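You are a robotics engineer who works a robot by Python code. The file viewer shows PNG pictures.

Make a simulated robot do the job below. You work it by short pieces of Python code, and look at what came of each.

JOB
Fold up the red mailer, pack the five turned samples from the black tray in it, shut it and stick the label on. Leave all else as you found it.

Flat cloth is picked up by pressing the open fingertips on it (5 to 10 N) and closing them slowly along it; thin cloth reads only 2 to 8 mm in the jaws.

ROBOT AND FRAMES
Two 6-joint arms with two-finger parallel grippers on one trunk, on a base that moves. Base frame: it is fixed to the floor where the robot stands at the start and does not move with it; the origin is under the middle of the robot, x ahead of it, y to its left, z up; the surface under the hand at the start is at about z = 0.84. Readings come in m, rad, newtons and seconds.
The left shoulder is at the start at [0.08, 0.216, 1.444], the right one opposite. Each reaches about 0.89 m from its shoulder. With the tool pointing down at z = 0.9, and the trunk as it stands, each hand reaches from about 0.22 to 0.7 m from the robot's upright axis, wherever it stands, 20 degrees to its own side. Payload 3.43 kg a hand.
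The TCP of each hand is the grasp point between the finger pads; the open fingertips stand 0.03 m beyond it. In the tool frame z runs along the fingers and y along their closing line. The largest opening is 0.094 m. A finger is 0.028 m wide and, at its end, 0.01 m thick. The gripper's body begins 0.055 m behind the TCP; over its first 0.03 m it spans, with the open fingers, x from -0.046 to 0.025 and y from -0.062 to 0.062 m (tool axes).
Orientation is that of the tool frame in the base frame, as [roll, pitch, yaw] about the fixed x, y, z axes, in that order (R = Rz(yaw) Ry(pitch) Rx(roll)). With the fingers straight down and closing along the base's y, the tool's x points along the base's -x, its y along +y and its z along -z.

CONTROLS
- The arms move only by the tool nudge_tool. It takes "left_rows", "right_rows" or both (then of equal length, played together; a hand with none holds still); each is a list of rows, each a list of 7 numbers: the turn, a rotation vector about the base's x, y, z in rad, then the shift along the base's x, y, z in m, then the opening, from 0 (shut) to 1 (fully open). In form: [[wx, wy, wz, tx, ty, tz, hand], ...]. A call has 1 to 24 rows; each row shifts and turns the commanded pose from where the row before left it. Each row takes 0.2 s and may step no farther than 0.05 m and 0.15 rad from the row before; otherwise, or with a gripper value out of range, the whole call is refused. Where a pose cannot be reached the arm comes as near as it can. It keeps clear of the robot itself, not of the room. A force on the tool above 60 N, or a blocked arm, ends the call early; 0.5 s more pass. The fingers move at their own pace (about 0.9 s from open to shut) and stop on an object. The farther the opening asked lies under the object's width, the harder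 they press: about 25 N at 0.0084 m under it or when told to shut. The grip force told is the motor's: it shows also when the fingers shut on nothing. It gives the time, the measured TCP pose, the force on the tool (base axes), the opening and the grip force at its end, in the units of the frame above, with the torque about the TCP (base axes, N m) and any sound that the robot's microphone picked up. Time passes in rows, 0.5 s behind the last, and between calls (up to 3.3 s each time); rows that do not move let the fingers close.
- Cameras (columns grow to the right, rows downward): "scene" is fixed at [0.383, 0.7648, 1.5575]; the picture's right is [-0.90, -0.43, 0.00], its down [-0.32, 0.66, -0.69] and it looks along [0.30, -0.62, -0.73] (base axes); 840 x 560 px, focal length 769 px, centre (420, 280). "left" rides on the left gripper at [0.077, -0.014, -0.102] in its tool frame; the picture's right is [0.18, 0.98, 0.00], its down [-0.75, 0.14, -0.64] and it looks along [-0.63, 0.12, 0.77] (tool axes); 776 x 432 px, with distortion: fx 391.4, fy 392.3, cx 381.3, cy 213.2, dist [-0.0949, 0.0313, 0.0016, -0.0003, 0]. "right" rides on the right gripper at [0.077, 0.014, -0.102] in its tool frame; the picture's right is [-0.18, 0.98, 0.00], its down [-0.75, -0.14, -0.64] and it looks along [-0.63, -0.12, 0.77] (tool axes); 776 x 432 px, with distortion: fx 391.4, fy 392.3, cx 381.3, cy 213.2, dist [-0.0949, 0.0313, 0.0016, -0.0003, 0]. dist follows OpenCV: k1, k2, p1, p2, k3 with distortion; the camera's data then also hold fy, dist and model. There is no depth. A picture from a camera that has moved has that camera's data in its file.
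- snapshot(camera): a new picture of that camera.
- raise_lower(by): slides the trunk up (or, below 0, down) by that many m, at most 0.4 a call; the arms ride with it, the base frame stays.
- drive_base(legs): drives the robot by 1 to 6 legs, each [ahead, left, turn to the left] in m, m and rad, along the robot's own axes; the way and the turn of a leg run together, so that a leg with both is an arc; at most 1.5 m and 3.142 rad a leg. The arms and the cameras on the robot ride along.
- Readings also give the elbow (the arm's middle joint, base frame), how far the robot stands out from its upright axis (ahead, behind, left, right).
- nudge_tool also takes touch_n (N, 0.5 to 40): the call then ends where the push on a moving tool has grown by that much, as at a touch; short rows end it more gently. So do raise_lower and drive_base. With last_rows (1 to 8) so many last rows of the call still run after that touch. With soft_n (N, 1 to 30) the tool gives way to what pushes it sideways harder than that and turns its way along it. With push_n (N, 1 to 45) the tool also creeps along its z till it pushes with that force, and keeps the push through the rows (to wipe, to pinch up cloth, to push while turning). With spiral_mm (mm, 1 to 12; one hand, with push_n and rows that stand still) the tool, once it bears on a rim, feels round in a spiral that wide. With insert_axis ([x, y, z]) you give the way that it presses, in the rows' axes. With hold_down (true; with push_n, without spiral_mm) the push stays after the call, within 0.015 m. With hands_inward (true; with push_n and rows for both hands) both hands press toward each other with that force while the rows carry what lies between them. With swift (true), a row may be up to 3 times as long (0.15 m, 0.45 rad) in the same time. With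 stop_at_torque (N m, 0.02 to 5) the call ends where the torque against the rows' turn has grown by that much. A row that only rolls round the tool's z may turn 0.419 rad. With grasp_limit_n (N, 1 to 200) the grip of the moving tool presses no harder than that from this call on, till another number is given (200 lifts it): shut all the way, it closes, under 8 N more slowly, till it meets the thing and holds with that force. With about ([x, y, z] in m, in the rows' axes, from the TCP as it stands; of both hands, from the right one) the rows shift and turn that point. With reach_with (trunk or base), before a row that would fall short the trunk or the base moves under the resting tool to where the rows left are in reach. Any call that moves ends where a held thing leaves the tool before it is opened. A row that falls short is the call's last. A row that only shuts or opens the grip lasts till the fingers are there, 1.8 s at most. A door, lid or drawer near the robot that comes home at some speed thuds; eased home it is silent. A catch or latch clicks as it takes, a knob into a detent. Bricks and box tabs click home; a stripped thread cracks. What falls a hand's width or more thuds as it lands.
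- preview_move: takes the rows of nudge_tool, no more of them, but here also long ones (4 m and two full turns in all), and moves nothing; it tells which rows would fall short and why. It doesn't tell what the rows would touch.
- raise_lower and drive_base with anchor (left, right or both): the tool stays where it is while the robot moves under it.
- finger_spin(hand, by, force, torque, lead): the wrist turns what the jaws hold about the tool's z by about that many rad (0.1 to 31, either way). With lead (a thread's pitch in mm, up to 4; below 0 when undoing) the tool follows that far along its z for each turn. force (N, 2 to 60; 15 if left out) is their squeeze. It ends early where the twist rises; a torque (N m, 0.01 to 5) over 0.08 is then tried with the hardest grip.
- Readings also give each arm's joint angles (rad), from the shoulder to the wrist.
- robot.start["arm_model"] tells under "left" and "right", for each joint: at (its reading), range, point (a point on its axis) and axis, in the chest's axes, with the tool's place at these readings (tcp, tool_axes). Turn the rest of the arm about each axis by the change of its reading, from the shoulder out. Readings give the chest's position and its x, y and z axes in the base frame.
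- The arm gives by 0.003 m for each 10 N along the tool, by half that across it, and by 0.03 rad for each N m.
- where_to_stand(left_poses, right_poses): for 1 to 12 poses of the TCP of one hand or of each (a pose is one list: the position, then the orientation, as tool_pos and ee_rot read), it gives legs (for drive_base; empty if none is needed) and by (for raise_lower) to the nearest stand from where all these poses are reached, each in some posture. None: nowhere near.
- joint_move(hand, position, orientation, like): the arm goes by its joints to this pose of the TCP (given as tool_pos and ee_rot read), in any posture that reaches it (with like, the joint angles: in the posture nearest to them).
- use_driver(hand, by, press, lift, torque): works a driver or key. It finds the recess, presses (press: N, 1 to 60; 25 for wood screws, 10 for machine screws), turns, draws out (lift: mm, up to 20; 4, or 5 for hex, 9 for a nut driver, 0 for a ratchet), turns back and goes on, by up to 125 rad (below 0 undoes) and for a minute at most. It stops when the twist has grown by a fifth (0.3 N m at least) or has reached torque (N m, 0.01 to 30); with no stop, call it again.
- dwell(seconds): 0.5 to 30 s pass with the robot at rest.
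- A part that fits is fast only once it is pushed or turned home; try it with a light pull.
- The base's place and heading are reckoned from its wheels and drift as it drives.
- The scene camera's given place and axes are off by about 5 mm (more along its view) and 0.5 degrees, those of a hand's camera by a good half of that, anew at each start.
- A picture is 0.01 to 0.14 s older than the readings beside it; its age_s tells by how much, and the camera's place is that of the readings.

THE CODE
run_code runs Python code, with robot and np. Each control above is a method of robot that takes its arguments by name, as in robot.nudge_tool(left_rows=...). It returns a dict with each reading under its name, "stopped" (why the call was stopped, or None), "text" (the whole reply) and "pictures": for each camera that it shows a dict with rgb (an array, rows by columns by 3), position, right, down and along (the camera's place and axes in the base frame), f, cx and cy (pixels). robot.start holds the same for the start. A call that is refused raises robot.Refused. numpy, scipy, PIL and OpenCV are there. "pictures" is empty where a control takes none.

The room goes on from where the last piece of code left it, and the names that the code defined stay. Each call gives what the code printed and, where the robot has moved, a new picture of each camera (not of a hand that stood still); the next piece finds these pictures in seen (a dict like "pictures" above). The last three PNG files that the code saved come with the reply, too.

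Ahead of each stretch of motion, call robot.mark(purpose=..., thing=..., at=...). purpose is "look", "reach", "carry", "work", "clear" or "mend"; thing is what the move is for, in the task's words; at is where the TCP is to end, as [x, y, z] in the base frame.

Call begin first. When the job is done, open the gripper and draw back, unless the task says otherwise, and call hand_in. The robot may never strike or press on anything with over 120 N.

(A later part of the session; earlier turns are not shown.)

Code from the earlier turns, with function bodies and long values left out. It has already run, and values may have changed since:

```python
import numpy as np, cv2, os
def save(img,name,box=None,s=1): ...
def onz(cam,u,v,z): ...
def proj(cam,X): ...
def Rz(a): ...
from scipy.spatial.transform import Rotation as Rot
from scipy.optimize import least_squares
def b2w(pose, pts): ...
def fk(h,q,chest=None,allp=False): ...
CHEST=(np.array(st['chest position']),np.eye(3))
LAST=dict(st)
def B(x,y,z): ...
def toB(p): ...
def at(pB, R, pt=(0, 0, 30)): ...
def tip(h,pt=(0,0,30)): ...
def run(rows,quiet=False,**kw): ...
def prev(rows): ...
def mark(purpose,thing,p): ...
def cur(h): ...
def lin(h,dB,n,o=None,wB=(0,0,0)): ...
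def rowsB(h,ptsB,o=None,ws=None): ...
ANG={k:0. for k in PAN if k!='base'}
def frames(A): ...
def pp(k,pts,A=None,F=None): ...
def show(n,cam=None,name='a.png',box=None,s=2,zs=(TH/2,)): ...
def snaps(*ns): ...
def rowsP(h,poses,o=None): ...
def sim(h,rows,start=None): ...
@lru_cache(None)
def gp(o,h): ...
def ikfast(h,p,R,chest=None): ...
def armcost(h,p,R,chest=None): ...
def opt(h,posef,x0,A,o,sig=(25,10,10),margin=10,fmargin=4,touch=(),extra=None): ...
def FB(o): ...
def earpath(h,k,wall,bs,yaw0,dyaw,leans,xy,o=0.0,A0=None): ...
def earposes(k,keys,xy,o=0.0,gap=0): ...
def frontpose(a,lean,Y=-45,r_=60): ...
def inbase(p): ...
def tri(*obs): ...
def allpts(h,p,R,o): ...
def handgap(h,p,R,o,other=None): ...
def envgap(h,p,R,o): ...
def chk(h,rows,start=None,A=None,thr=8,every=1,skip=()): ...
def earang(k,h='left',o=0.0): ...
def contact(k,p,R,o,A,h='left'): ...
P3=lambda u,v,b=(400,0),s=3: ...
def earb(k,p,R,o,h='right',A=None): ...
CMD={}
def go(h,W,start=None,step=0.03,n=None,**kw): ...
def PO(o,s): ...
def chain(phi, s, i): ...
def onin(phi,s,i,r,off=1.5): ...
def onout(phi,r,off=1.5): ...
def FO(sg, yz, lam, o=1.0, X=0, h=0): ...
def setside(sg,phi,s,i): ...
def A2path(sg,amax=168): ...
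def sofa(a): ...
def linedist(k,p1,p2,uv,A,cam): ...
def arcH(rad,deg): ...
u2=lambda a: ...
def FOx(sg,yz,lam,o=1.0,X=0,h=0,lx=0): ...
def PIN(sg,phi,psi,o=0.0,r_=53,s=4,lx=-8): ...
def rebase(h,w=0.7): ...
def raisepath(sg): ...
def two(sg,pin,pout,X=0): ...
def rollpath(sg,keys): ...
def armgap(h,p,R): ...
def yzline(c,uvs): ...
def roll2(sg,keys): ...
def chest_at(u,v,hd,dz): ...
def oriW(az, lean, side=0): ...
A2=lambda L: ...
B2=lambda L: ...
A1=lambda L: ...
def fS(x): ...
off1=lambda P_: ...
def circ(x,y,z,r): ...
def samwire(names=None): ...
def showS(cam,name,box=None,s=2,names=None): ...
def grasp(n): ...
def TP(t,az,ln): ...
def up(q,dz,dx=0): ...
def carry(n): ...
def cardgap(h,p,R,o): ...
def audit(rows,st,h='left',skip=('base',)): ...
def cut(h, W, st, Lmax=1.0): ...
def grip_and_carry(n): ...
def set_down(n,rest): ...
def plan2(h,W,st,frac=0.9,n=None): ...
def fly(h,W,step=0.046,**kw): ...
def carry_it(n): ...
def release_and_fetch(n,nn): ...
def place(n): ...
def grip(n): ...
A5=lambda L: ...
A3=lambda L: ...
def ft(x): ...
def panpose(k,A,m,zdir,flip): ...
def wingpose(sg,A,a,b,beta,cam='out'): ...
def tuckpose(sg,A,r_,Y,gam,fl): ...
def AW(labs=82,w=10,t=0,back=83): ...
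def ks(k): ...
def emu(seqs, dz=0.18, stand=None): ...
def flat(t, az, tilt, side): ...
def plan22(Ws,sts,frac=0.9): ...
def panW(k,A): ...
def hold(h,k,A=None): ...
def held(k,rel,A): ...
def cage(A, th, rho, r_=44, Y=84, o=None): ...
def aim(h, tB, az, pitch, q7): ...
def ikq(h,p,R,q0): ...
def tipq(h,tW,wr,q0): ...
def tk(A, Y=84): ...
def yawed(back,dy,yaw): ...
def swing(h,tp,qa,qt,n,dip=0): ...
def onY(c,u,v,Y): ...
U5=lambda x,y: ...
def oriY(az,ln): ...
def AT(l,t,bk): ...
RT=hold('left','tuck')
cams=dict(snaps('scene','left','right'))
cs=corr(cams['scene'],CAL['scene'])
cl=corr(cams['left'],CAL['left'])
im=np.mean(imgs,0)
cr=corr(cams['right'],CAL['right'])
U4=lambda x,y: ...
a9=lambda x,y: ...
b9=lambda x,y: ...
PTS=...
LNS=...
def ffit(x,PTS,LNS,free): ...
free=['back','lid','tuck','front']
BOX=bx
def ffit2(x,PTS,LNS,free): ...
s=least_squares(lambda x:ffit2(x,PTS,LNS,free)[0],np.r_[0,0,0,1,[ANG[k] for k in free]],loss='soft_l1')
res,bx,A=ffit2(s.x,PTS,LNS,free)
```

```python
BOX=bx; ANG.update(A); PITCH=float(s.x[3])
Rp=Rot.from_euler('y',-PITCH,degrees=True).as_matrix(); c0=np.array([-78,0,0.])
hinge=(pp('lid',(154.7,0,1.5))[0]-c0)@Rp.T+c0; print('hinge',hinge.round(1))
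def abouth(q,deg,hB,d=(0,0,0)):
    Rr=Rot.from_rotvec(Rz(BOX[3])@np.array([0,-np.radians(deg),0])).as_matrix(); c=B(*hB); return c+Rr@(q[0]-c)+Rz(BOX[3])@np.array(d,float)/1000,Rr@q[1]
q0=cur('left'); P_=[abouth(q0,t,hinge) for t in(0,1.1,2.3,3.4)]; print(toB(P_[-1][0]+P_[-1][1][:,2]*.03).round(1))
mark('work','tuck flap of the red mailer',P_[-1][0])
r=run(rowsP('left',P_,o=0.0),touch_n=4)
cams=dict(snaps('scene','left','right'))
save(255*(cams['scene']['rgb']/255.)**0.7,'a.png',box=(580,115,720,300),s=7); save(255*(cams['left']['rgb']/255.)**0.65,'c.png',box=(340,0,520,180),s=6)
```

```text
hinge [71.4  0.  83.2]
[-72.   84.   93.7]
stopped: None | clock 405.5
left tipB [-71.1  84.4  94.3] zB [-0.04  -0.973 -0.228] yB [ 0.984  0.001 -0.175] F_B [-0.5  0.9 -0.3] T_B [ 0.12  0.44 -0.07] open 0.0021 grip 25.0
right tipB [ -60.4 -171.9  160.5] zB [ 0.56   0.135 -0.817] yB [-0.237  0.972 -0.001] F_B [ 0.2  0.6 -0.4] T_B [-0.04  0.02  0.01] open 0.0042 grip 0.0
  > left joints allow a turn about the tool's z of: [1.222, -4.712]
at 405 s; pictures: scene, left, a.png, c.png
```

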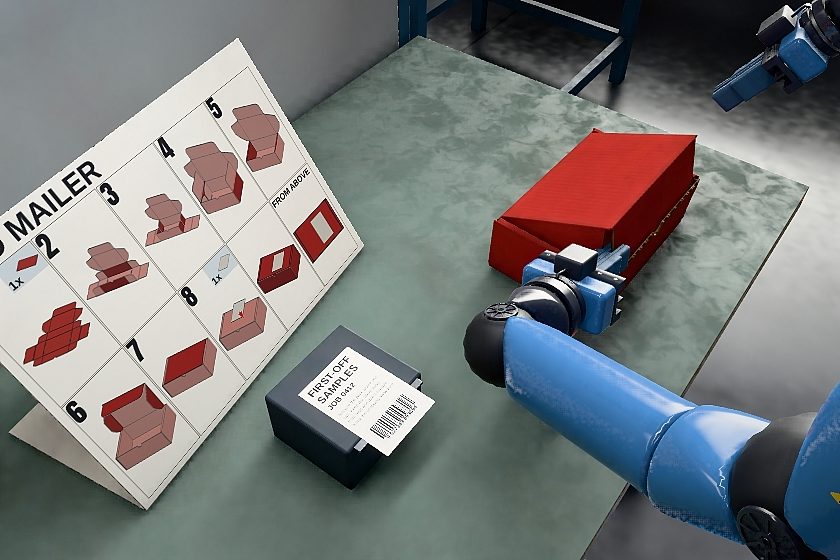

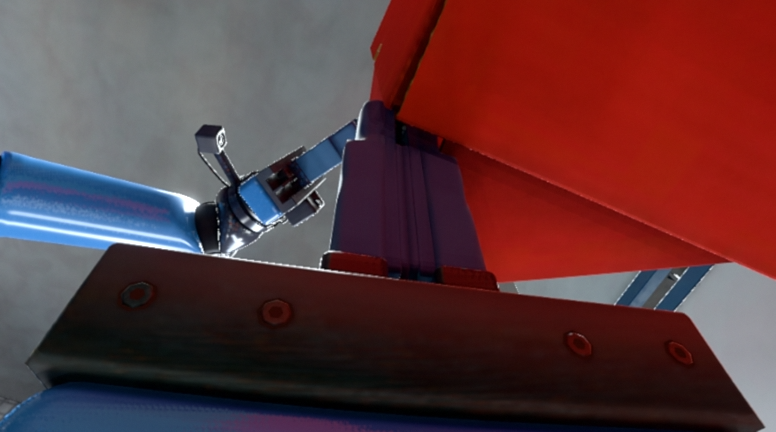

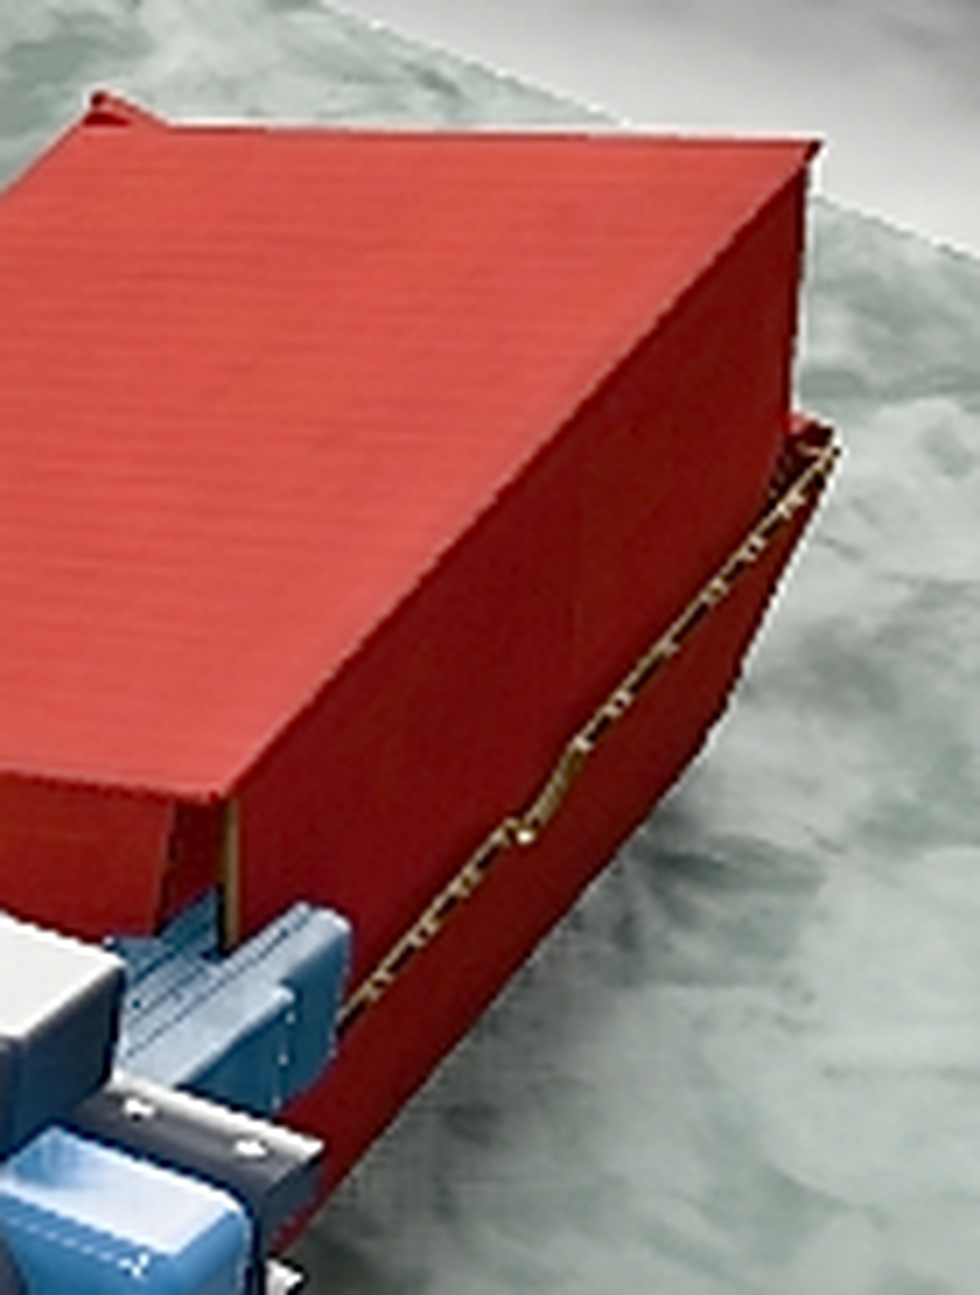

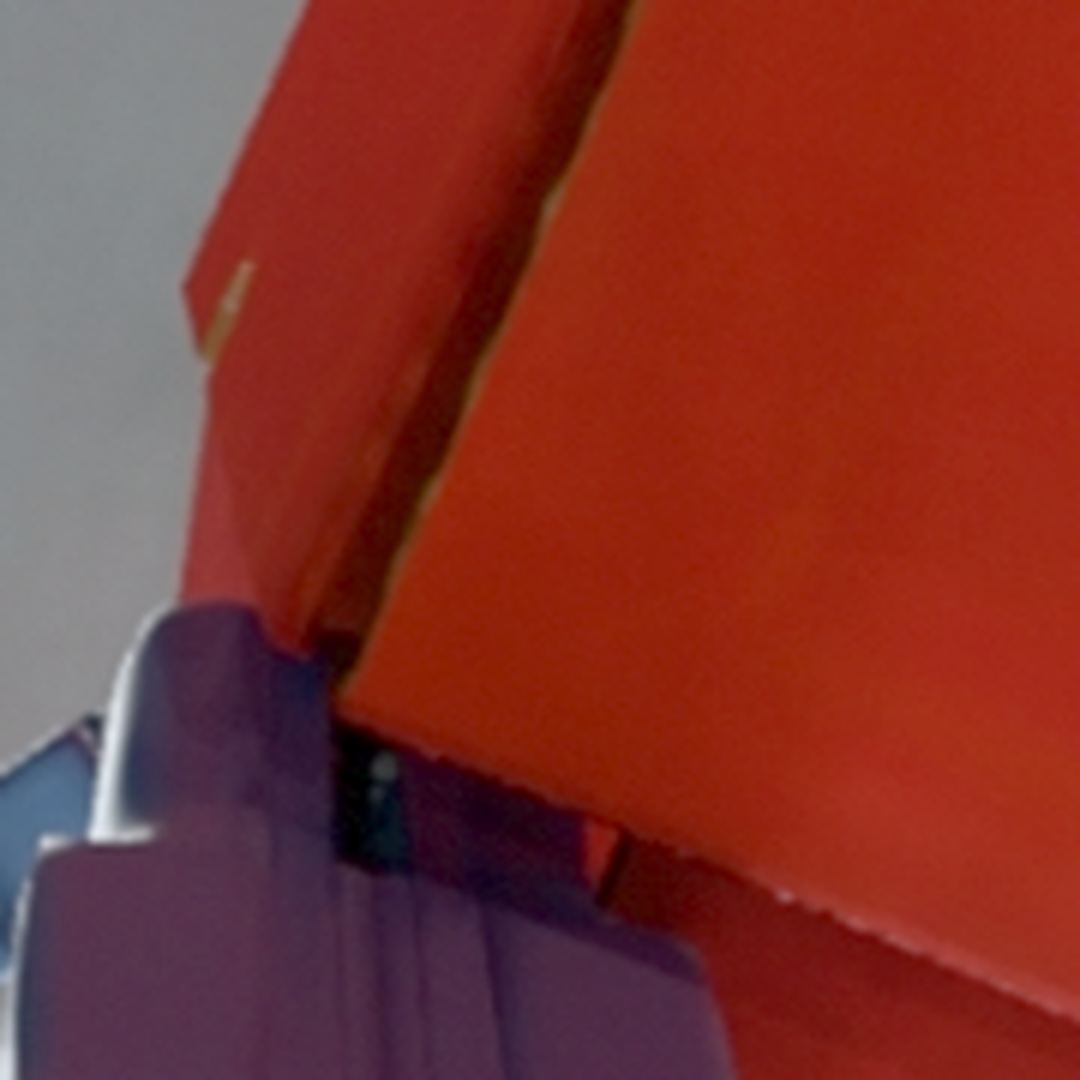

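```python
LA=np.radians(180-(ANG['back']+ANG['lid']+3.2+PITCH)); print(np.degrees(LA))
zs=lambda X: hinge[2]+1.5/np.cos(LA)+(hinge[0]-X)*np.tan(LA)
Rr_=oriY(0,14); XC=-38; tB=np.array([XC+13.6,-8,zs(XC)+3.4]); print(tB)
CMD['right']=cur('right')
W=[(*at((-48,-115,176),oriY(8,24)),0.0),(*at(tB+[0,-14,27],Rr_),0.0),(*at(tB+[0,0,6],Rr_),0.0)]
ANG['lid']+=3.2
rows=plan2('right',W,CMD['right'],0.75); audit(rows,CMD['right'],'right'); t=robot.preview_move(**rows)['text']; print(t)
if t.startswith('every'):
    mark('reach','lid of the red mailer',at(tB,Rr_)[0])
    r=run(rows,quiet=True)
    r=run(lin('right',(0,0,-14),4),touch_n=2.0)
```

```text
23.99109390754535
[-24.4     -8.     136.9652]
7 rows; step 0.033 turn 0.099 D 0.435..0.478 q6 1.70 q7 0.74 disp 336 card 337 arm 412 hand 88.3 {'finger+1/lid': 4.9, 'finger-1/lid': 4.9}
every row is in reach
stopped: stopped in row 3 (right hand): the force on the tool changed by as much as was asked; the commanded pose now lies on the row's line, as far along as the tool got | clock 408.4
left tipB [-71.7  84.2  94. ] zB [-0.044 -0.973 -0.227] yB [ 0.982  0.    -0.19 ] F_B [ 0.4 -0.1  0.6] T_B [-0.04  0.36 -0.01] open 0.0021 grip 24.7
right tipB [-22.8  -7.5 137. ] zB [ 0.243  0.004 -0.97 ] yB [-0.008  1.     0.002] F_B [ 0.7  0.1 -0.1] T_B [-0.02  0.04 -0.03] open 0.0 grip 18.9
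  > right joints allow a turn about the tool's z of: [2.967, -2.967]
  > stopped in row 3 (right hand): the force on the tool changed by as much as was asked; the commanded pose now lies on the row's line, as far along as the tool got
at 408 s; pictures: scene, right
```

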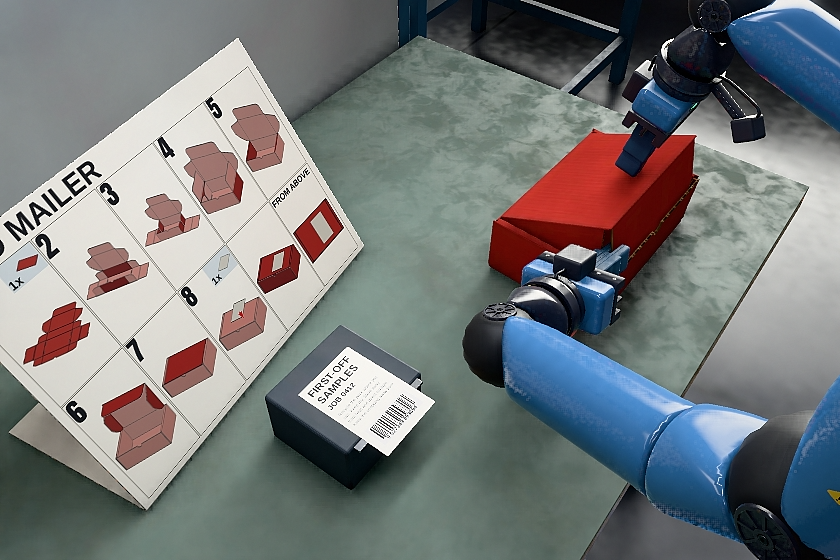

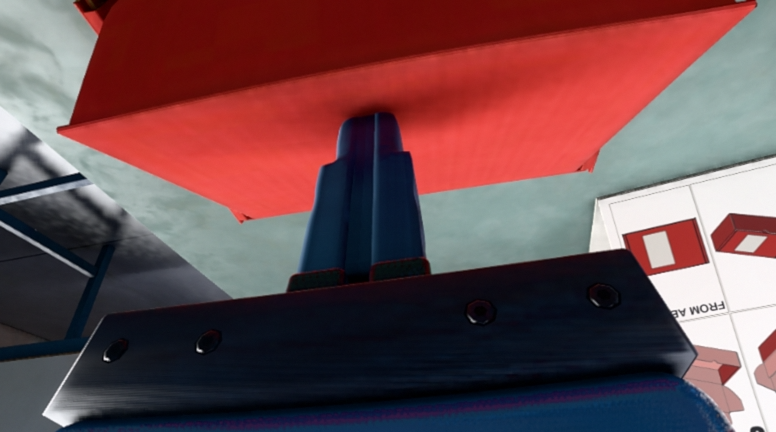

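```python
q0=cur('left'); tL=tip('left')
P_=[abouth(q0,-a,tL,(dx,0,0)) for a,dx in[(0,0),(0.5,-0.6),(1.3,-1.7),(2.2,-2.8),(2.5,-3.2)]]
rows={**rowsP('left',P_,o=0.085),**rowsB('right',[(0,0,0),(-0.6,0,-2),(-1,0,-3),(-1.3,0,-4),(-1.6,0,-4.6)],o=0.0)}
mark('clear','tuck flap of the red mailer',q0[0]-q0[1][:,2]*0.035)
r=run(rows)
cams=dict(snaps('scene','left'))
save(255*(cams['scene']['rgb']/255.)**0.7,'a.png',box=(580,115,720,300),s=7); save(255*(cams['left']['rgb']/255.)**0.65,'c.png',box=(340,0,520,180),s=6)
```

```text
stopped: None | clock 409.4
left tipB [-73.6  83.7  93.7] zB [-0.049 -0.972 -0.229] yB [ 0.976  0.002 -0.218] F_B [ 2.6 -1.6 -0.5] T_B [0.01 0.05 0.04] open 0.0085 grip 2.0
right tipB [-23.6  -8.2 136.2] zB [ 0.247  0.004 -0.969] yB [-0.008  1.     0.002] F_B [0.  0.3 7.5] T_B [ 0.05  0.04 -0.02] open 0.0 grip 19.5
  > left joints allow a turn about the tool's z of: [1.222, -4.712]
  > right joints allow a turn about the tool's z of: [2.967, -2.967]
at 409 s; pictures: scene, left, a.png, c.png
```

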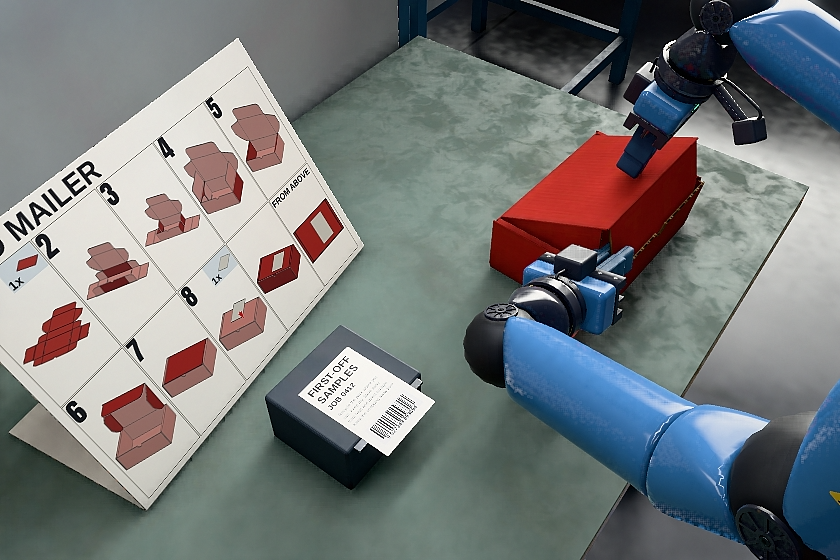

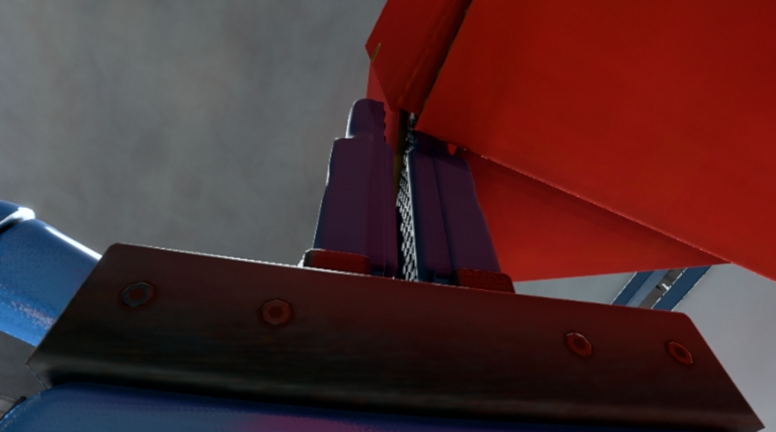

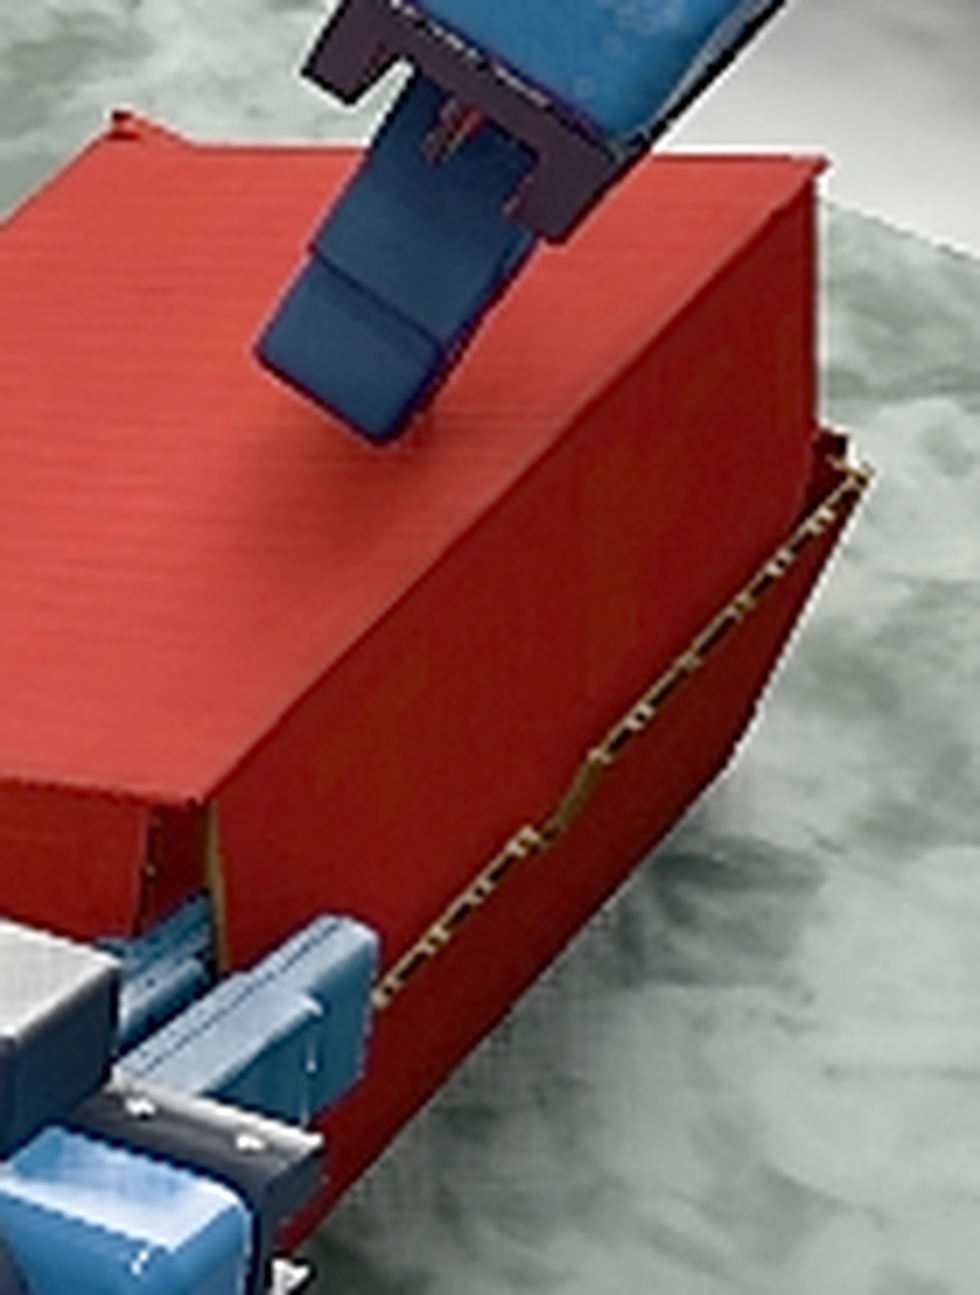

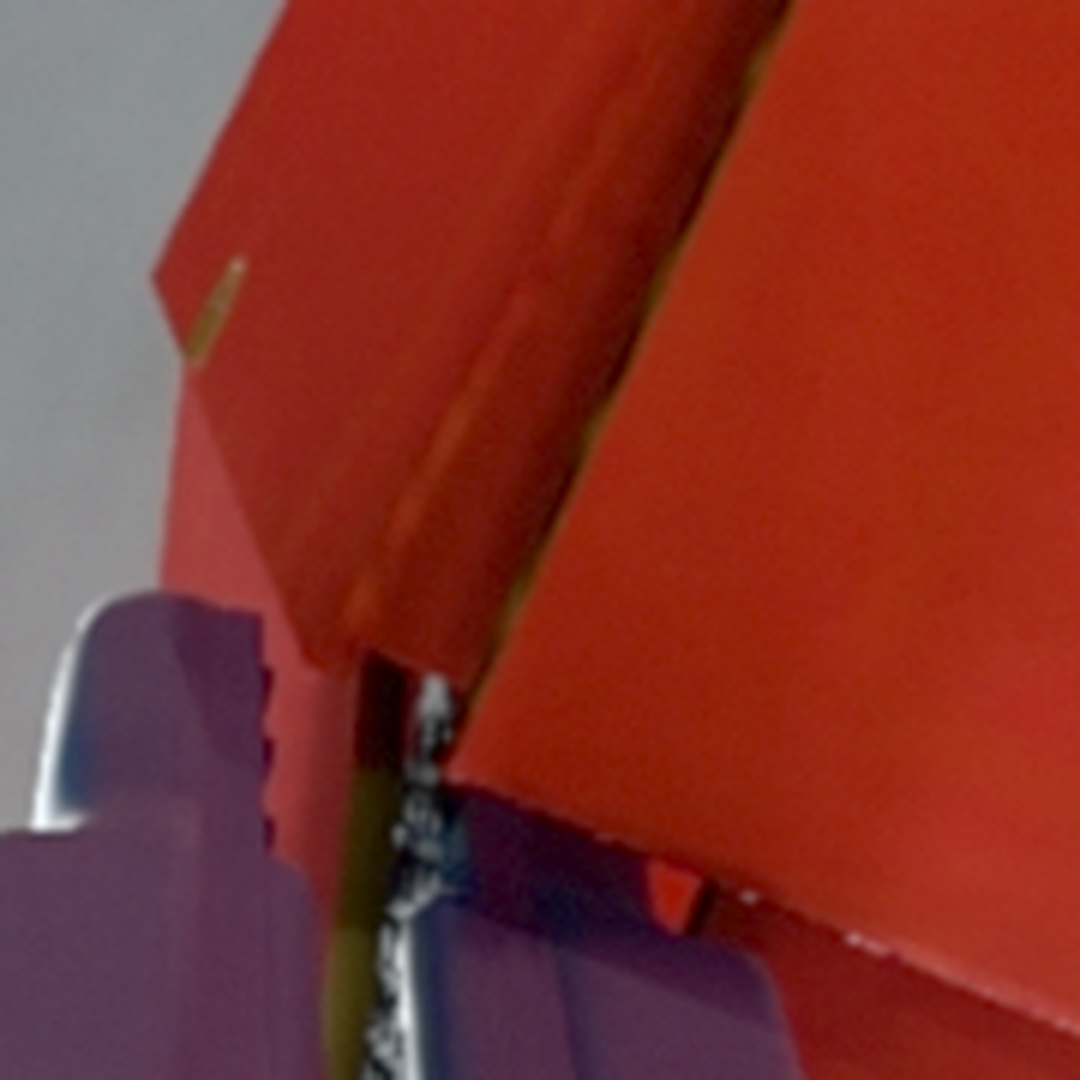

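```python
LEND=np.array([0.5625,0.4085,0.916]); DAZ=-10.7; DU=np.array([np.cos(np.radians(DAZ)),np.sin(np.radians(DAZ)),0]); BYAW=np.degrees(BOX[3]); print(BOX,BYAW)
def labelseq(side=1):
    return [flat(LEND-0.02*DU,DAZ,20,side),flat(LEND+0.018*DU,DAZ,20,side),flat(LEND-0.09*DU+[0,0,0.02],DAZ,20,side),flat((LEND-0.09*DU+B(-45,-21,120))/2+[0,0,0.03],DAZ,28,side),flat(B(-42,-21,97),BYAW,25,side),flat(B(-75,-21,105),BYAW,25,side)]
LS=labelseq(); RS=[at((45,-21,85),oriY(0,8)),at((0,-21,85),oriY(0,8)),at((-45,-21,85),oriY(0,10))]
res=[]
for u in(-0.05,-0.1,-0.15,-0.2):
  for v in(0.05,0.1,0.15,0.2,0.25,0.33):
    for hd in(-22,-11):
      for dz in(0.06,0,-0.06,-0.12,-0.18):
        ch=chest_at(u,v,hd,dz); K=[ikfast('left',*q,ch) for q in LS]; KR=[ikfast('right',*q,ch) for q in RS]
        m=(min(k['q6'] for k in K),max(k['D'] for k in K),min(k['up'] for k in K),max(abs(k['q7']) for k in K),max(k['D'] for k in KR),max(k['q6'] for k in KR))
        if m[0]>0.42 and m[1]<0.66 and m[2]>-1.75 and m[3]<2.85 and m[4]<0.665 and m[5]<1.93: res.append(((u,v,hd,dz),np.round(m,2)))
for r_ in res: print(r_)
```

```text
[ 0.4984  0.0098  0.84   -0.2137] -12.241658199436639
((-0.15, 0.05, -11, -0.06), array([ 0.69,  0.57, -1.67,  2.71,  0.66,  1.73]))
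((-0.15, 0.05, -11, -0.12), array([ 0.81,  0.53, -1.62,  2.51,  0.64,  1.89]))
((-0.15, 0.1, -11, -0.06), array([ 0.62,  0.55, -1.67,  2.62,  0.64,  1.76]))
((-0.15, 0.1, -11, -0.12), array([ 0.75,  0.51, -1.63,  2.42,  0.63,  1.92]))
((-0.15, 0.15, -22, -0.12), array([ 0.75,  0.47, -1.74,  2.44,  0.66,  1.86]))
((-0.15, 0.15, -11, -0.06), array([ 0.54,  0.54, -1.7 ,  2.5 ,  0.63,  1.79]))
((-0.2, 0.15, -11, -0.12), array([ 0.63,  0.53, -1.56,  2.21,  0.66,  1.85]))
((-0.2, 0.2, -11, -0.12), array([ 0.59,  0.56, -1.61,  2.03,  0.65,  1.88]))
((-0.2, 0.25, -11, -0.12), array([ 0.56,  0.59, -1.65,  1.79,  0.64,  1.89]))
((-0.2, 0.33, -11, -0.12), array([ 0.56,  0.64, -1.65,  1.39,  0.64,  1.89]))
at 409 s; pictures: none, as the robot has not moved
```

```python
import inspect
S=dict(snaps('scene','left','right'))
save(S['scene']['rgb'],'a.png',s=1.6); save(S['left']['rgb'][::-1,::-1],'b.png',s=1.5); save(S['right']['rgb'][::-1,::-1],'c.png',s=1.5)
for h in ['left','right']:
    print(h,tip(h).round(1),np.round(LAST[h+'_joint angles'],2), (Rz(BOX[3]).T@cur(h)[1]).round(3))
print(LAST['text'])
```

```text
left [-73.6  83.7  93.7] [-0.14  0.06  0.    1.12  1.45 -1.24 -1.69] [[-0.213  0.976 -0.049]
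 [ 0.234  0.002 -0.972]
 [-0.949 -0.218 -0.229]]
right [-23.6  -8.2 136.2] [-0.18  0.07  0.    1.8   0.   -1.62 -0.01] [[-0.969 -0.008  0.247]
 [-0.007  1.     0.004]
 [-0.247  0.002 -0.969]]
clock: 409.4
left_tool_pos: [0.4523, 0.1347, 0.9408]
left_ee_rot: [-2.379, 1.25, 2.096]
left_force: [2.2, -2.1, -0.5]
left_ft_torque: [0.02, 0.05, 0.04]
left_opening: 0.0085
left_finger_force: 2.0
left_joint angles: [-0.136, 0.059, 0.0, 1.117, 1.45, -1.243, -1.688]
left_elbow: [0.2633, 0.4684, 1.1449]
right_tool_pos: [0.4668, 0.0077, 1.0058]
right_ee_rot: [3.14, 0.249, 2.935]
right_force: [0.1, 0.3, 7.5]
right_ft_torque: [0.06, 0.03, -0.02]
right_opening: 0.0
right_finger_force: 19.5
right_joint angles: [-0.175, 0.073, 0.0, 1.799, 0.005, -1.623, -0.01]
right_elbow: [0.1096, 0.0837, 1.1462]
left joints allow a turn about the tool's z of: [1.222, -4.712]
right joints allow a turn about the tool's z of: [2.967, -2.967]
trunk travel left (down, up): [-0.835, 0.005]
robot x, y, heading: [0.0546, 0.3278, -0.392]
stands out: [0.533, 0.358, 0.355, 0.368]
chest position: [0.0562, 0.3301, 1.5029]
chest axes: [[0.9241, -0.3822, 0.0001], [0.3822, 0.9241, -0.0002], [0.0, 0.0003, 1.0]]
at 409 s; pictures: a.png, b.png, c.png
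```

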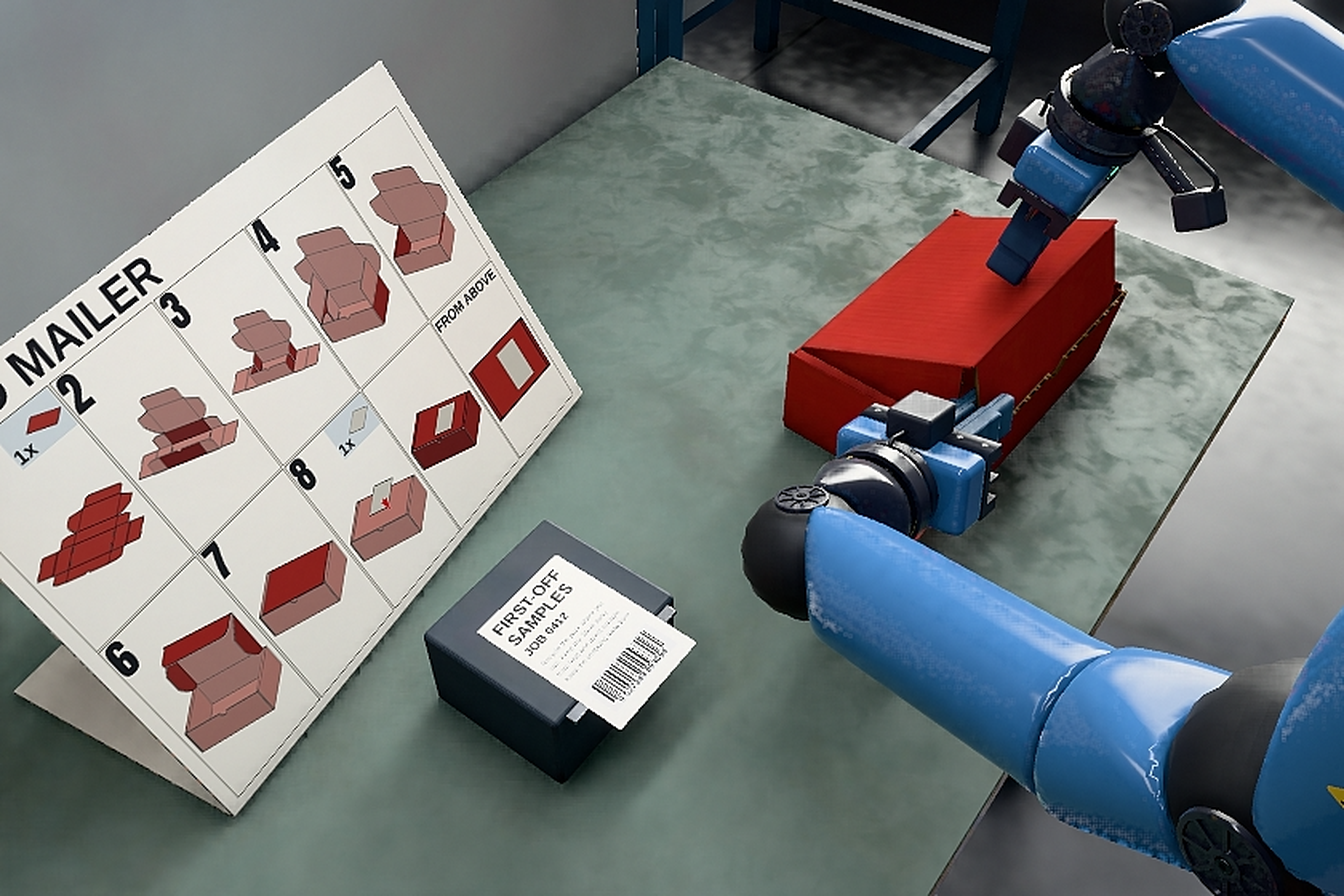

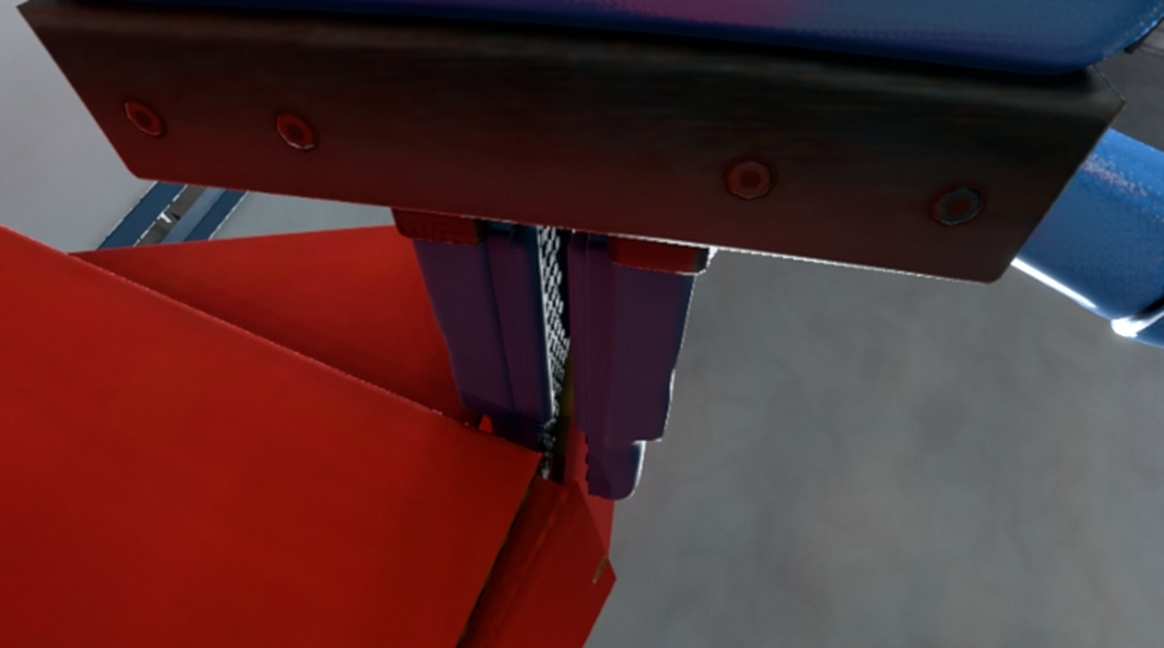

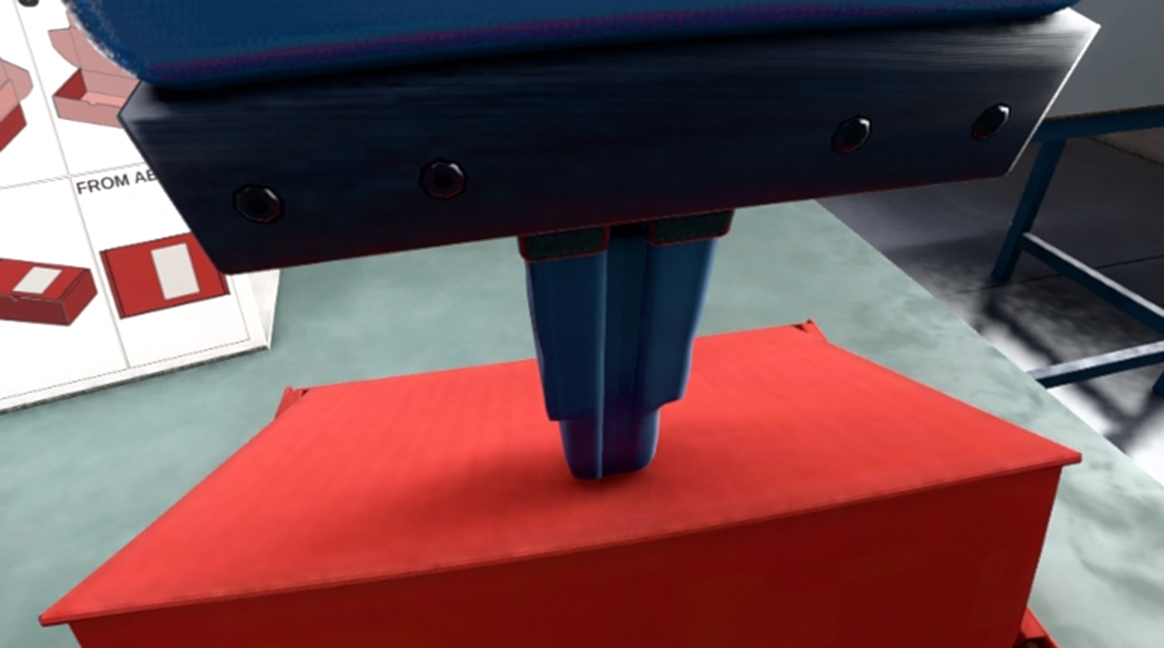

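```python
save(S['scene']['rgb'],'a.png',box=(470,110,730,340),s=5)
am=robot.start['arm_model']['left']; print({k:(v if k!='joints' else None) for k,v in am.items()} if isinstance(am,dict) else am)
try: print([j['range'] for j in am['joints']])
except Exception as e: print(e)
print('RS',[(toB(q[0]+q[1][:,2]*0.03).round(0),(Rz(BOX[3]).T@q[1]).round(2)[:,2]) for q in RS])
for stand in [(-0.2,0.2,-11,-0.12),(-0.2,0.25,-11,-0.12),(-0.2,0.3,-20,-0.12),(-0.15,0.15,-11,-0.06)]:
    ch=chest_at(*stand); print(stand)
    for q in labelseq(1): k=ikfast('left',*q,chest=ch); print('  L',{a:round(float(b),2) for a,b in k.items()})
    for q in RS: k=ikfast('right',*q[:2],chest=ch); print('  R',{a:round(float(b),2) for a,b in k.items()})
print(ikfast('left',*cur('left')))
```

```text
{'at': [0.01902, 0.52081, 0.0, 1.4769, 0.0, -1.99753, -0.01902], 'range': [[-1.8675, 1.8675], [-1.15192, 2.16421], [0.0, 0.0], [0.03491, 2.56563], [-2.86234, 2.86234], [-2.00713, 2.00713], [-3.00197, 3.00197]], 'point': [[0.0796, 0.2156, 0.1021], [0.0797, 0.2156, 0.0002], [0.1338, 0.2167, -0.0941], [0.2921, 0.2197, -0.2957], [0.3999, 0.2217, -0.2873], [0.5964, 0.2255, -0.1979], [0.5965, 0.2255, -0.2679]], 'axis': [[-0.0002, 0.0, 1.0], [0.0191, -0.9998, 0.0], [0.0, 0.0, 0.0], [0.0191, -0.9998, 0.0], [-0.91, -0.0174, -0.4142], [0.0191, -0.9998, 0.0], [-0.0003, -0.0001, 1.0]], 'slides': [False, False, False, False, False, False, False], 'tcp': [0.5965, 0.2255, -0.4029], 'tool_axes': [[-1.0, -0.0001, -0.0003], [-0.0001, 1.0, 0.0001], [0.0003, 0.0001, -1.0]]}
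'joints'
RS [(array([ 45., -21.,  85.]), array([ 0.14, -0.  , -0.99])), (array([ -0., -21.,  85.]), array([ 0.14, -0.  , -0.99])), (array([-45., -21.,  85.]), array([ 0.17, -0.  , -0.98]))]
(-0.2, 0.2, -11, -0.12)
  L {'D': 0.49, 'el': 1.76, 'q5': -0.41, 'q6': 0.62, 'q7': -2.0, 'az': 0.26, 'up': -1.44}
  L {'D': 0.52, 'el': 1.64, 'q5': -0.39, 'q6': 0.59, 'q7': -1.98, 'az': 0.23, 'up': -1.34}
  L {'D': 0.43, 'el': 2.01, 'q5': -0.45, 'q6': 0.71, 'q7': -2.03, 'az': 0.31, 'up': -1.61}
  L {'D': 0.43, 'el': 2.02, 'q5': 0.37, 'q6': 1.03, 'q7': -1.2, 'az': -0.35, 'up': -1.43}
  L {'D': 0.56, 'el': 1.45, 'q5': 0.81, 'q6': 0.97, 'q7': -0.68, 'az': -0.74, 'up': -1.11}
  L {'D': 0.53, 'el': 1.57, 'q5': 0.82, 'q6': 1.05, 'q7': -0.69, 'az': -0.79, 'up': -1.17}
  R {'D': 0.65, 'el': 0.85, 'q5': -0.03, 'q6': 1.63, 'q7': 0.18, 'az': 0.16, 'up': -0.55}
  R {'D': 0.61, 'el': 1.18, 'q5': -0.03, 'q6': 1.79, 'q7': 0.19, 'az': 0.17, 'up': -0.72}
  R {'D': 0.56, 'el': 1.46, 'q5': -0.04, 'q6': 1.88, 'q7': 0.2, 'az': 0.19, 'up': -0.88}
(-0.2, 0.25, -11, -0.12)
  L {'D': 0.48, 'el': 1.79, 'q5': -0.2, 'q6': 0.58, 'q7': -1.77, 'az': 0.12, 'up': -1.46}
  L {'D': 0.51, 'el': 1.67, 'q5': -0.18, 'q6': 0.56, 'q7': -1.76, 'az': 0.11, 'up': -1.36}
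  L {'D': 0.42, 'el': 2.04, 'q5': -0.22, 'q6': 0.65, 'q7': -1.79, 'az': 0.15, 'up': -1.65}
  L {'D': 0.44, 'el': 1.96, 'q5': 0.49, 'q6': 1.07, 'q7': -1.08, 'az': -0.48, 'up': -1.38}
  L {'D': 0.59, 'el': 1.28, 'q5': 0.89, 'q6': 0.99, 'q7': -0.57, 'az': -0.82, 'up': -1.0}
  L {'D': 0.57, 'el': 1.41, 'q5': 0.88, 'q6': 1.06, 'q7': -0.59, 'az': -0.86, 'up': -1.07}
  R {'D': 0.64, 'el': 0.9, 'q5': -0.01, 'q6': 1.65, 'q7': 0.1, 'az': 0.08, 'up': -0.58}
  R {'D': 0.6, 'el': 1.22, 'q5': -0.02, 'q6': 1.8, 'q7': 0.11, 'az': 0.09, 'up': -0.74}
  R {'D': 0.55, 'el': 1.49, 'q5': -0.02, 'q6': 1.89, 'q7': 0.11, 'az': 0.1, 'up': -0.9}
(-0.2, 0.3, -20, -0.12)
  L {'D': 0.46, 'el': 1.89, 'q5': -0.03, 'q6': 0.58, 'q7': -1.6, 'az': 0.18, 'up': -1.56}
  L {'D': 0.49, 'el': 1.78, 'q5': -0.03, 'q6': 0.57, 'q7': -1.6, 'az': 0.18, 'up': -1.45}
  L {'D': 0.4, 'el': 2.13, 'q5': -0.04, 'q6': 0.63, 'q7': -1.61, 'az': 0.19, 'up': -1.75}
  L {'D': 0.43, 'el': 1.99, 'q5': 0.59, 'q6': 1.13, 'q7': -0.97, 'az': -0.45, 'up': -1.41}
  L {'D': 0.6, 'el': 1.25, 'q5': 0.94, 'q6': 1.05, 'q7': -0.5, 'az': -0.75, 'up': -0.99}
  L {'D': 0.57, 'el': 1.38, 'q5': 0.94, 'q6': 1.13, 'q7': -0.52, 'az': -0.8, 'up': -1.05}
  R {'D': 0.68, 'el': 0.52, 'q5': -0.01, 'q6': 1.46, 'q7': 0.04, 'az': 0.17, 'up': -0.39}
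  R {'D': 0.63, 'el': 1.0, 'q5': -0.01, 'q6': 1.7, 'q7': 0.04, 'az': 0.17, 'up': -0.63}
  R {'D': 0.58, 'el': 1.33, 'q5': -0.01, 'q6': 1.81, 'q7': 0.04, 'az': 0.18, 'up': -0.81}
(-0.15, 0.15, -11, -0.06)
  L {'D': 0.51, 'el': 1.67, 'q5': -0.81, 'q6': 0.58, 'q7': -2.45, 'az': 0.44, 'up': -1.52}
  L {'D': 0.54, 'el': 1.56, 'q5': -0.77, 'q6': 0.54, 'q7': -2.4, 'az': 0.39, 'up': -1.43}
  L {'D': 0.46, 'el': 1.9, 'q5': -0.86, 'q6': 0.69, 'q7': -2.5, 'az': 0.54, 'up': -1.7}
  L {'D': 0.42, 'el': 2.05, 'q5': 0.31, 'q6': 0.82, 'q7': -1.24, 'az': -0.25, 'up': -1.65}
  L {'D': 0.54, 'el': 1.56, 'q5': 0.86, 'q6': 0.9, 'q7': -0.59, 'az': -0.74, 'up': -1.32}
  L {'D': 0.51, 'el': 1.67, 'q5': 0.87, 'q6': 0.97, 'q7': -0.58, 'az': -0.79, 'up': -1.39}
  R {'D': 0.63, 'el': 1.01, 'q5': -0.04, 'q6': 1.61, 'q7': 0.27, 'az': 0.26, 'up': -0.73}
  R {'D': 0.59, 'el': 1.28, 'q5': -0.04, 'q6': 1.73, 'q7': 0.29, 'az': 0.28, 'up': -0.88}
  R {'D': 0.55, 'el': 1.52, 'q5': -0.06, 'q6': 1.79, 'q7': 0.32, 'az': 0.31, 'up': -1.03}
{'D': np.float64(0.6165287235881101), 'el': np.float64(1.1184534084509659), 'q5': np.float64(-1.4505051425828475), 'q6': np.float64(1.242020999247813), 'q7': np.float64(-1.6877873500414906), 'az': np.float64(-0.13668398538070523), 'up': np.float64(-1.4085739154110486)}
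at 409 s; pictures: a.png
```

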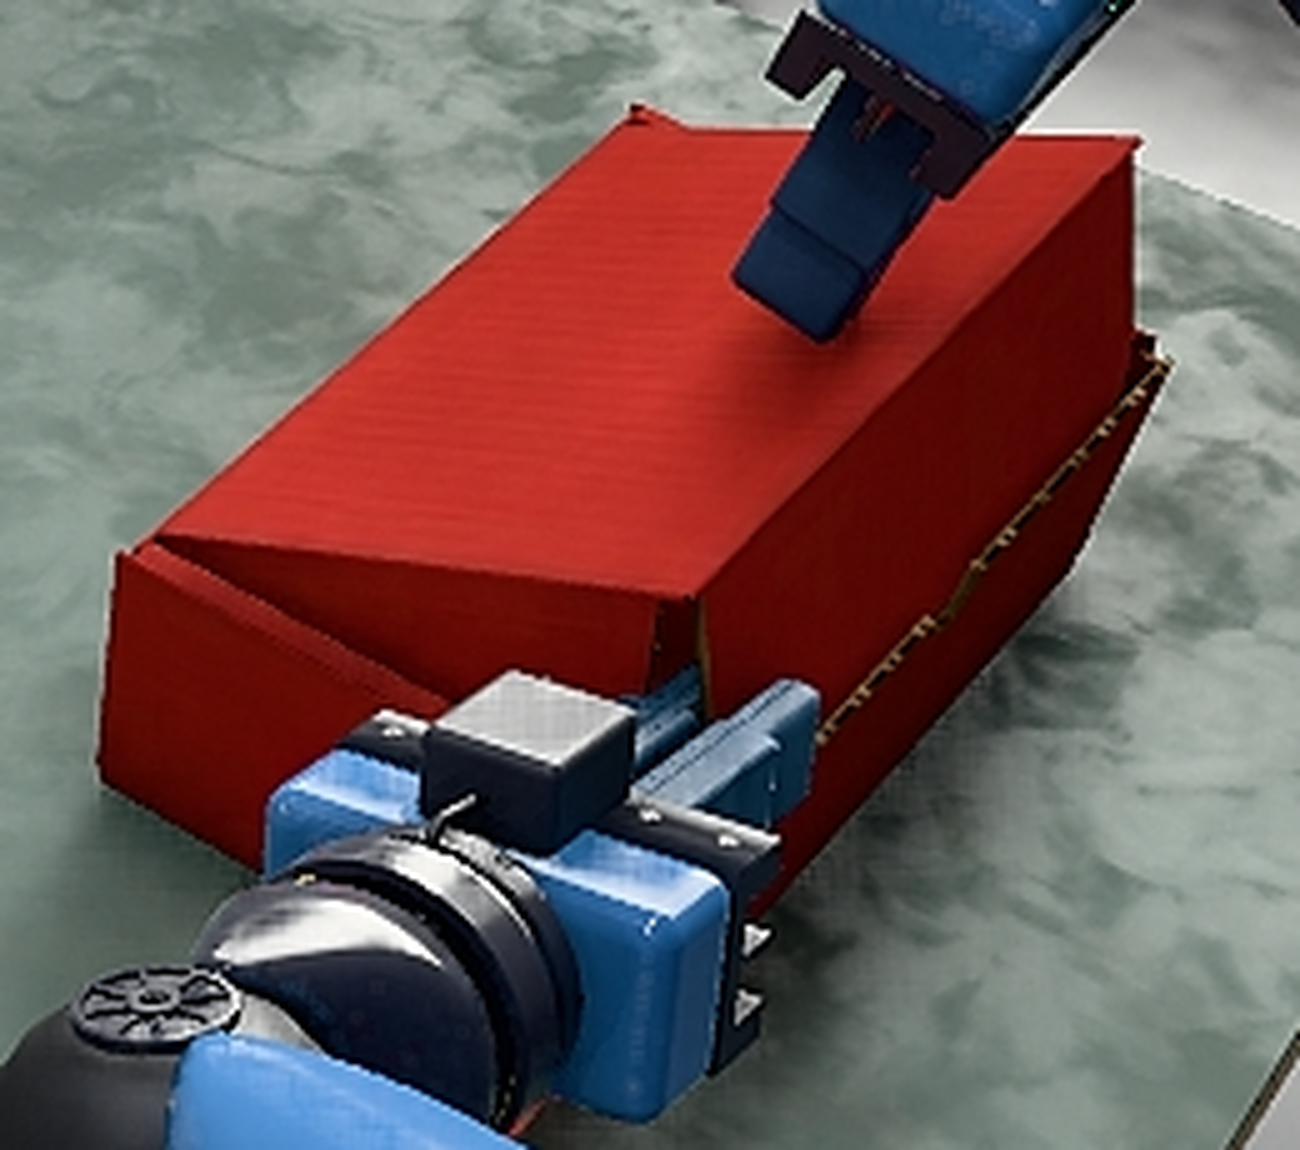

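```python
STAND=(-0.2,0.2,-11,-0.12)
def rebase(q,stand):
    c0,R0=CHEST; c1_,R1=chest_at(*stand); T=R0@R1.T; return c0+T@(q[0]-c1_),T@q[1]
pre=flat(LEND-0.085*DU+[0,0,0.03],DAZ,20,1); preN=rebase(pre,STAND); print('pre now',preN[0]+preN[1][:,2]*0.03)
p0,R0_=cur('left'); qa=np.array(LAST['left_joint angles'])
dB=lambda x,y,z: Rz(BOX[3])@np.array([x,y,z])/1000
zt=R0_[:,2]
W=[(p0-zt*0.012+dB(1.2,0,0.3),R0_,0.09),(p0-zt*0.026+dB(1.5,0,1),R0_,0.09),(p0-zt*0.042+dB(1.5,0,4),R0_,0.09),(p0-zt*0.062+dB(1.5,0,22),R0_,0.1)]
q1,e=ikq('left',W[-1][0],W[-1][1],qa); qt,e2=ikq('left',*preN,[0.3,0,0,2,0.45,-0.7,-2.0]); print(q1.round(2),e,qt.round(2),e2)
for t in np.linspace(0,1,9)[1:]:
    w=t**1.5; q=q1+(qt-q1)*np.r_[[t]*4,[w]*3]; p,R=fk('left',q); W.append((p,R,0.1+0.2*t)); print(toB(p+R[:,2]*0.03).round(0),end=' ')
rowsL=plan2('left',W,(p0,R0_),frac=0.85); print(len(rowsL['left_rows']))
for s_ in sim('left',rowsL)[:9]: print(toB(s_[0]+s_[1][:,2]*0.03).round(1))
audit(rowsL,(p0,R0_)); prev(rowsL)
LS=labelseq(1)
print(emu({'left':[pre]+LS},stand=STAND))
```

```text
pre now [0.7197 0.3899 1.1249]
[ 0.04 -0.02  0.    1.33  1.37 -1.43 -1.58] 1.9206858326015208e-13 [ 0.31 -0.13  0.    2.02  0.43 -0.74 -2.  ] 5.551115123125783e-16
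[-48. 157. 143.] [-22. 174. 150.] [  7. 198. 156.] [ 38. 228. 165.] [ 69. 267. 180.] [ 99. 313. 203.] [122. 365. 238.] [136. 418. 285.] 18
[-71.6  97.9  97.4]
[-70.  127.1 109.2]
[-62.5 149.1 136. ]
[-39.2 162.3 145.6]
[-19.7 176.1 150.3]
[ -0.7 191.2 154.2]
[ 17.6 207.7 158.7]
[ 35.2 225.5 163.9]
[ 52.  244.5 170.4]
18 rows; step 0.036 turn 0.127 D 0.425..0.612 q6 1.42 q7 2.00 disp 24 card 118 arm 35 hand 97.8 {'finger+1/front': 10.1, 'finger+1/tuck': 1.4, 'finger+1/feL': 5.4, 'finger+1/wL': -1.3, 'finger+1/oL': 3.7, 'finger+1/sL': 2.4, 'finger+1/iL': 2.4, 'finger-1/front': 4.7, 'finger-1/tuck': 3.3, 'finger-1/feL': 9.3, 'finger-1/wL': 12.7, 'finger-1/oL': 7.7, 'finger-1/sL': 7.2, 'finger-1/iL': 7.3}
preview: every row is in reach
left hand would fall short: row 6, 7 (row 6: the arm would meet the other arm; short by 0.044 m and 0.017 rad; the last pose is in reach with the trunk moved by -0.1 m; with reach_with the robot looks for a place from which the rows are in reach)
at 409 s; pictures: scene
```

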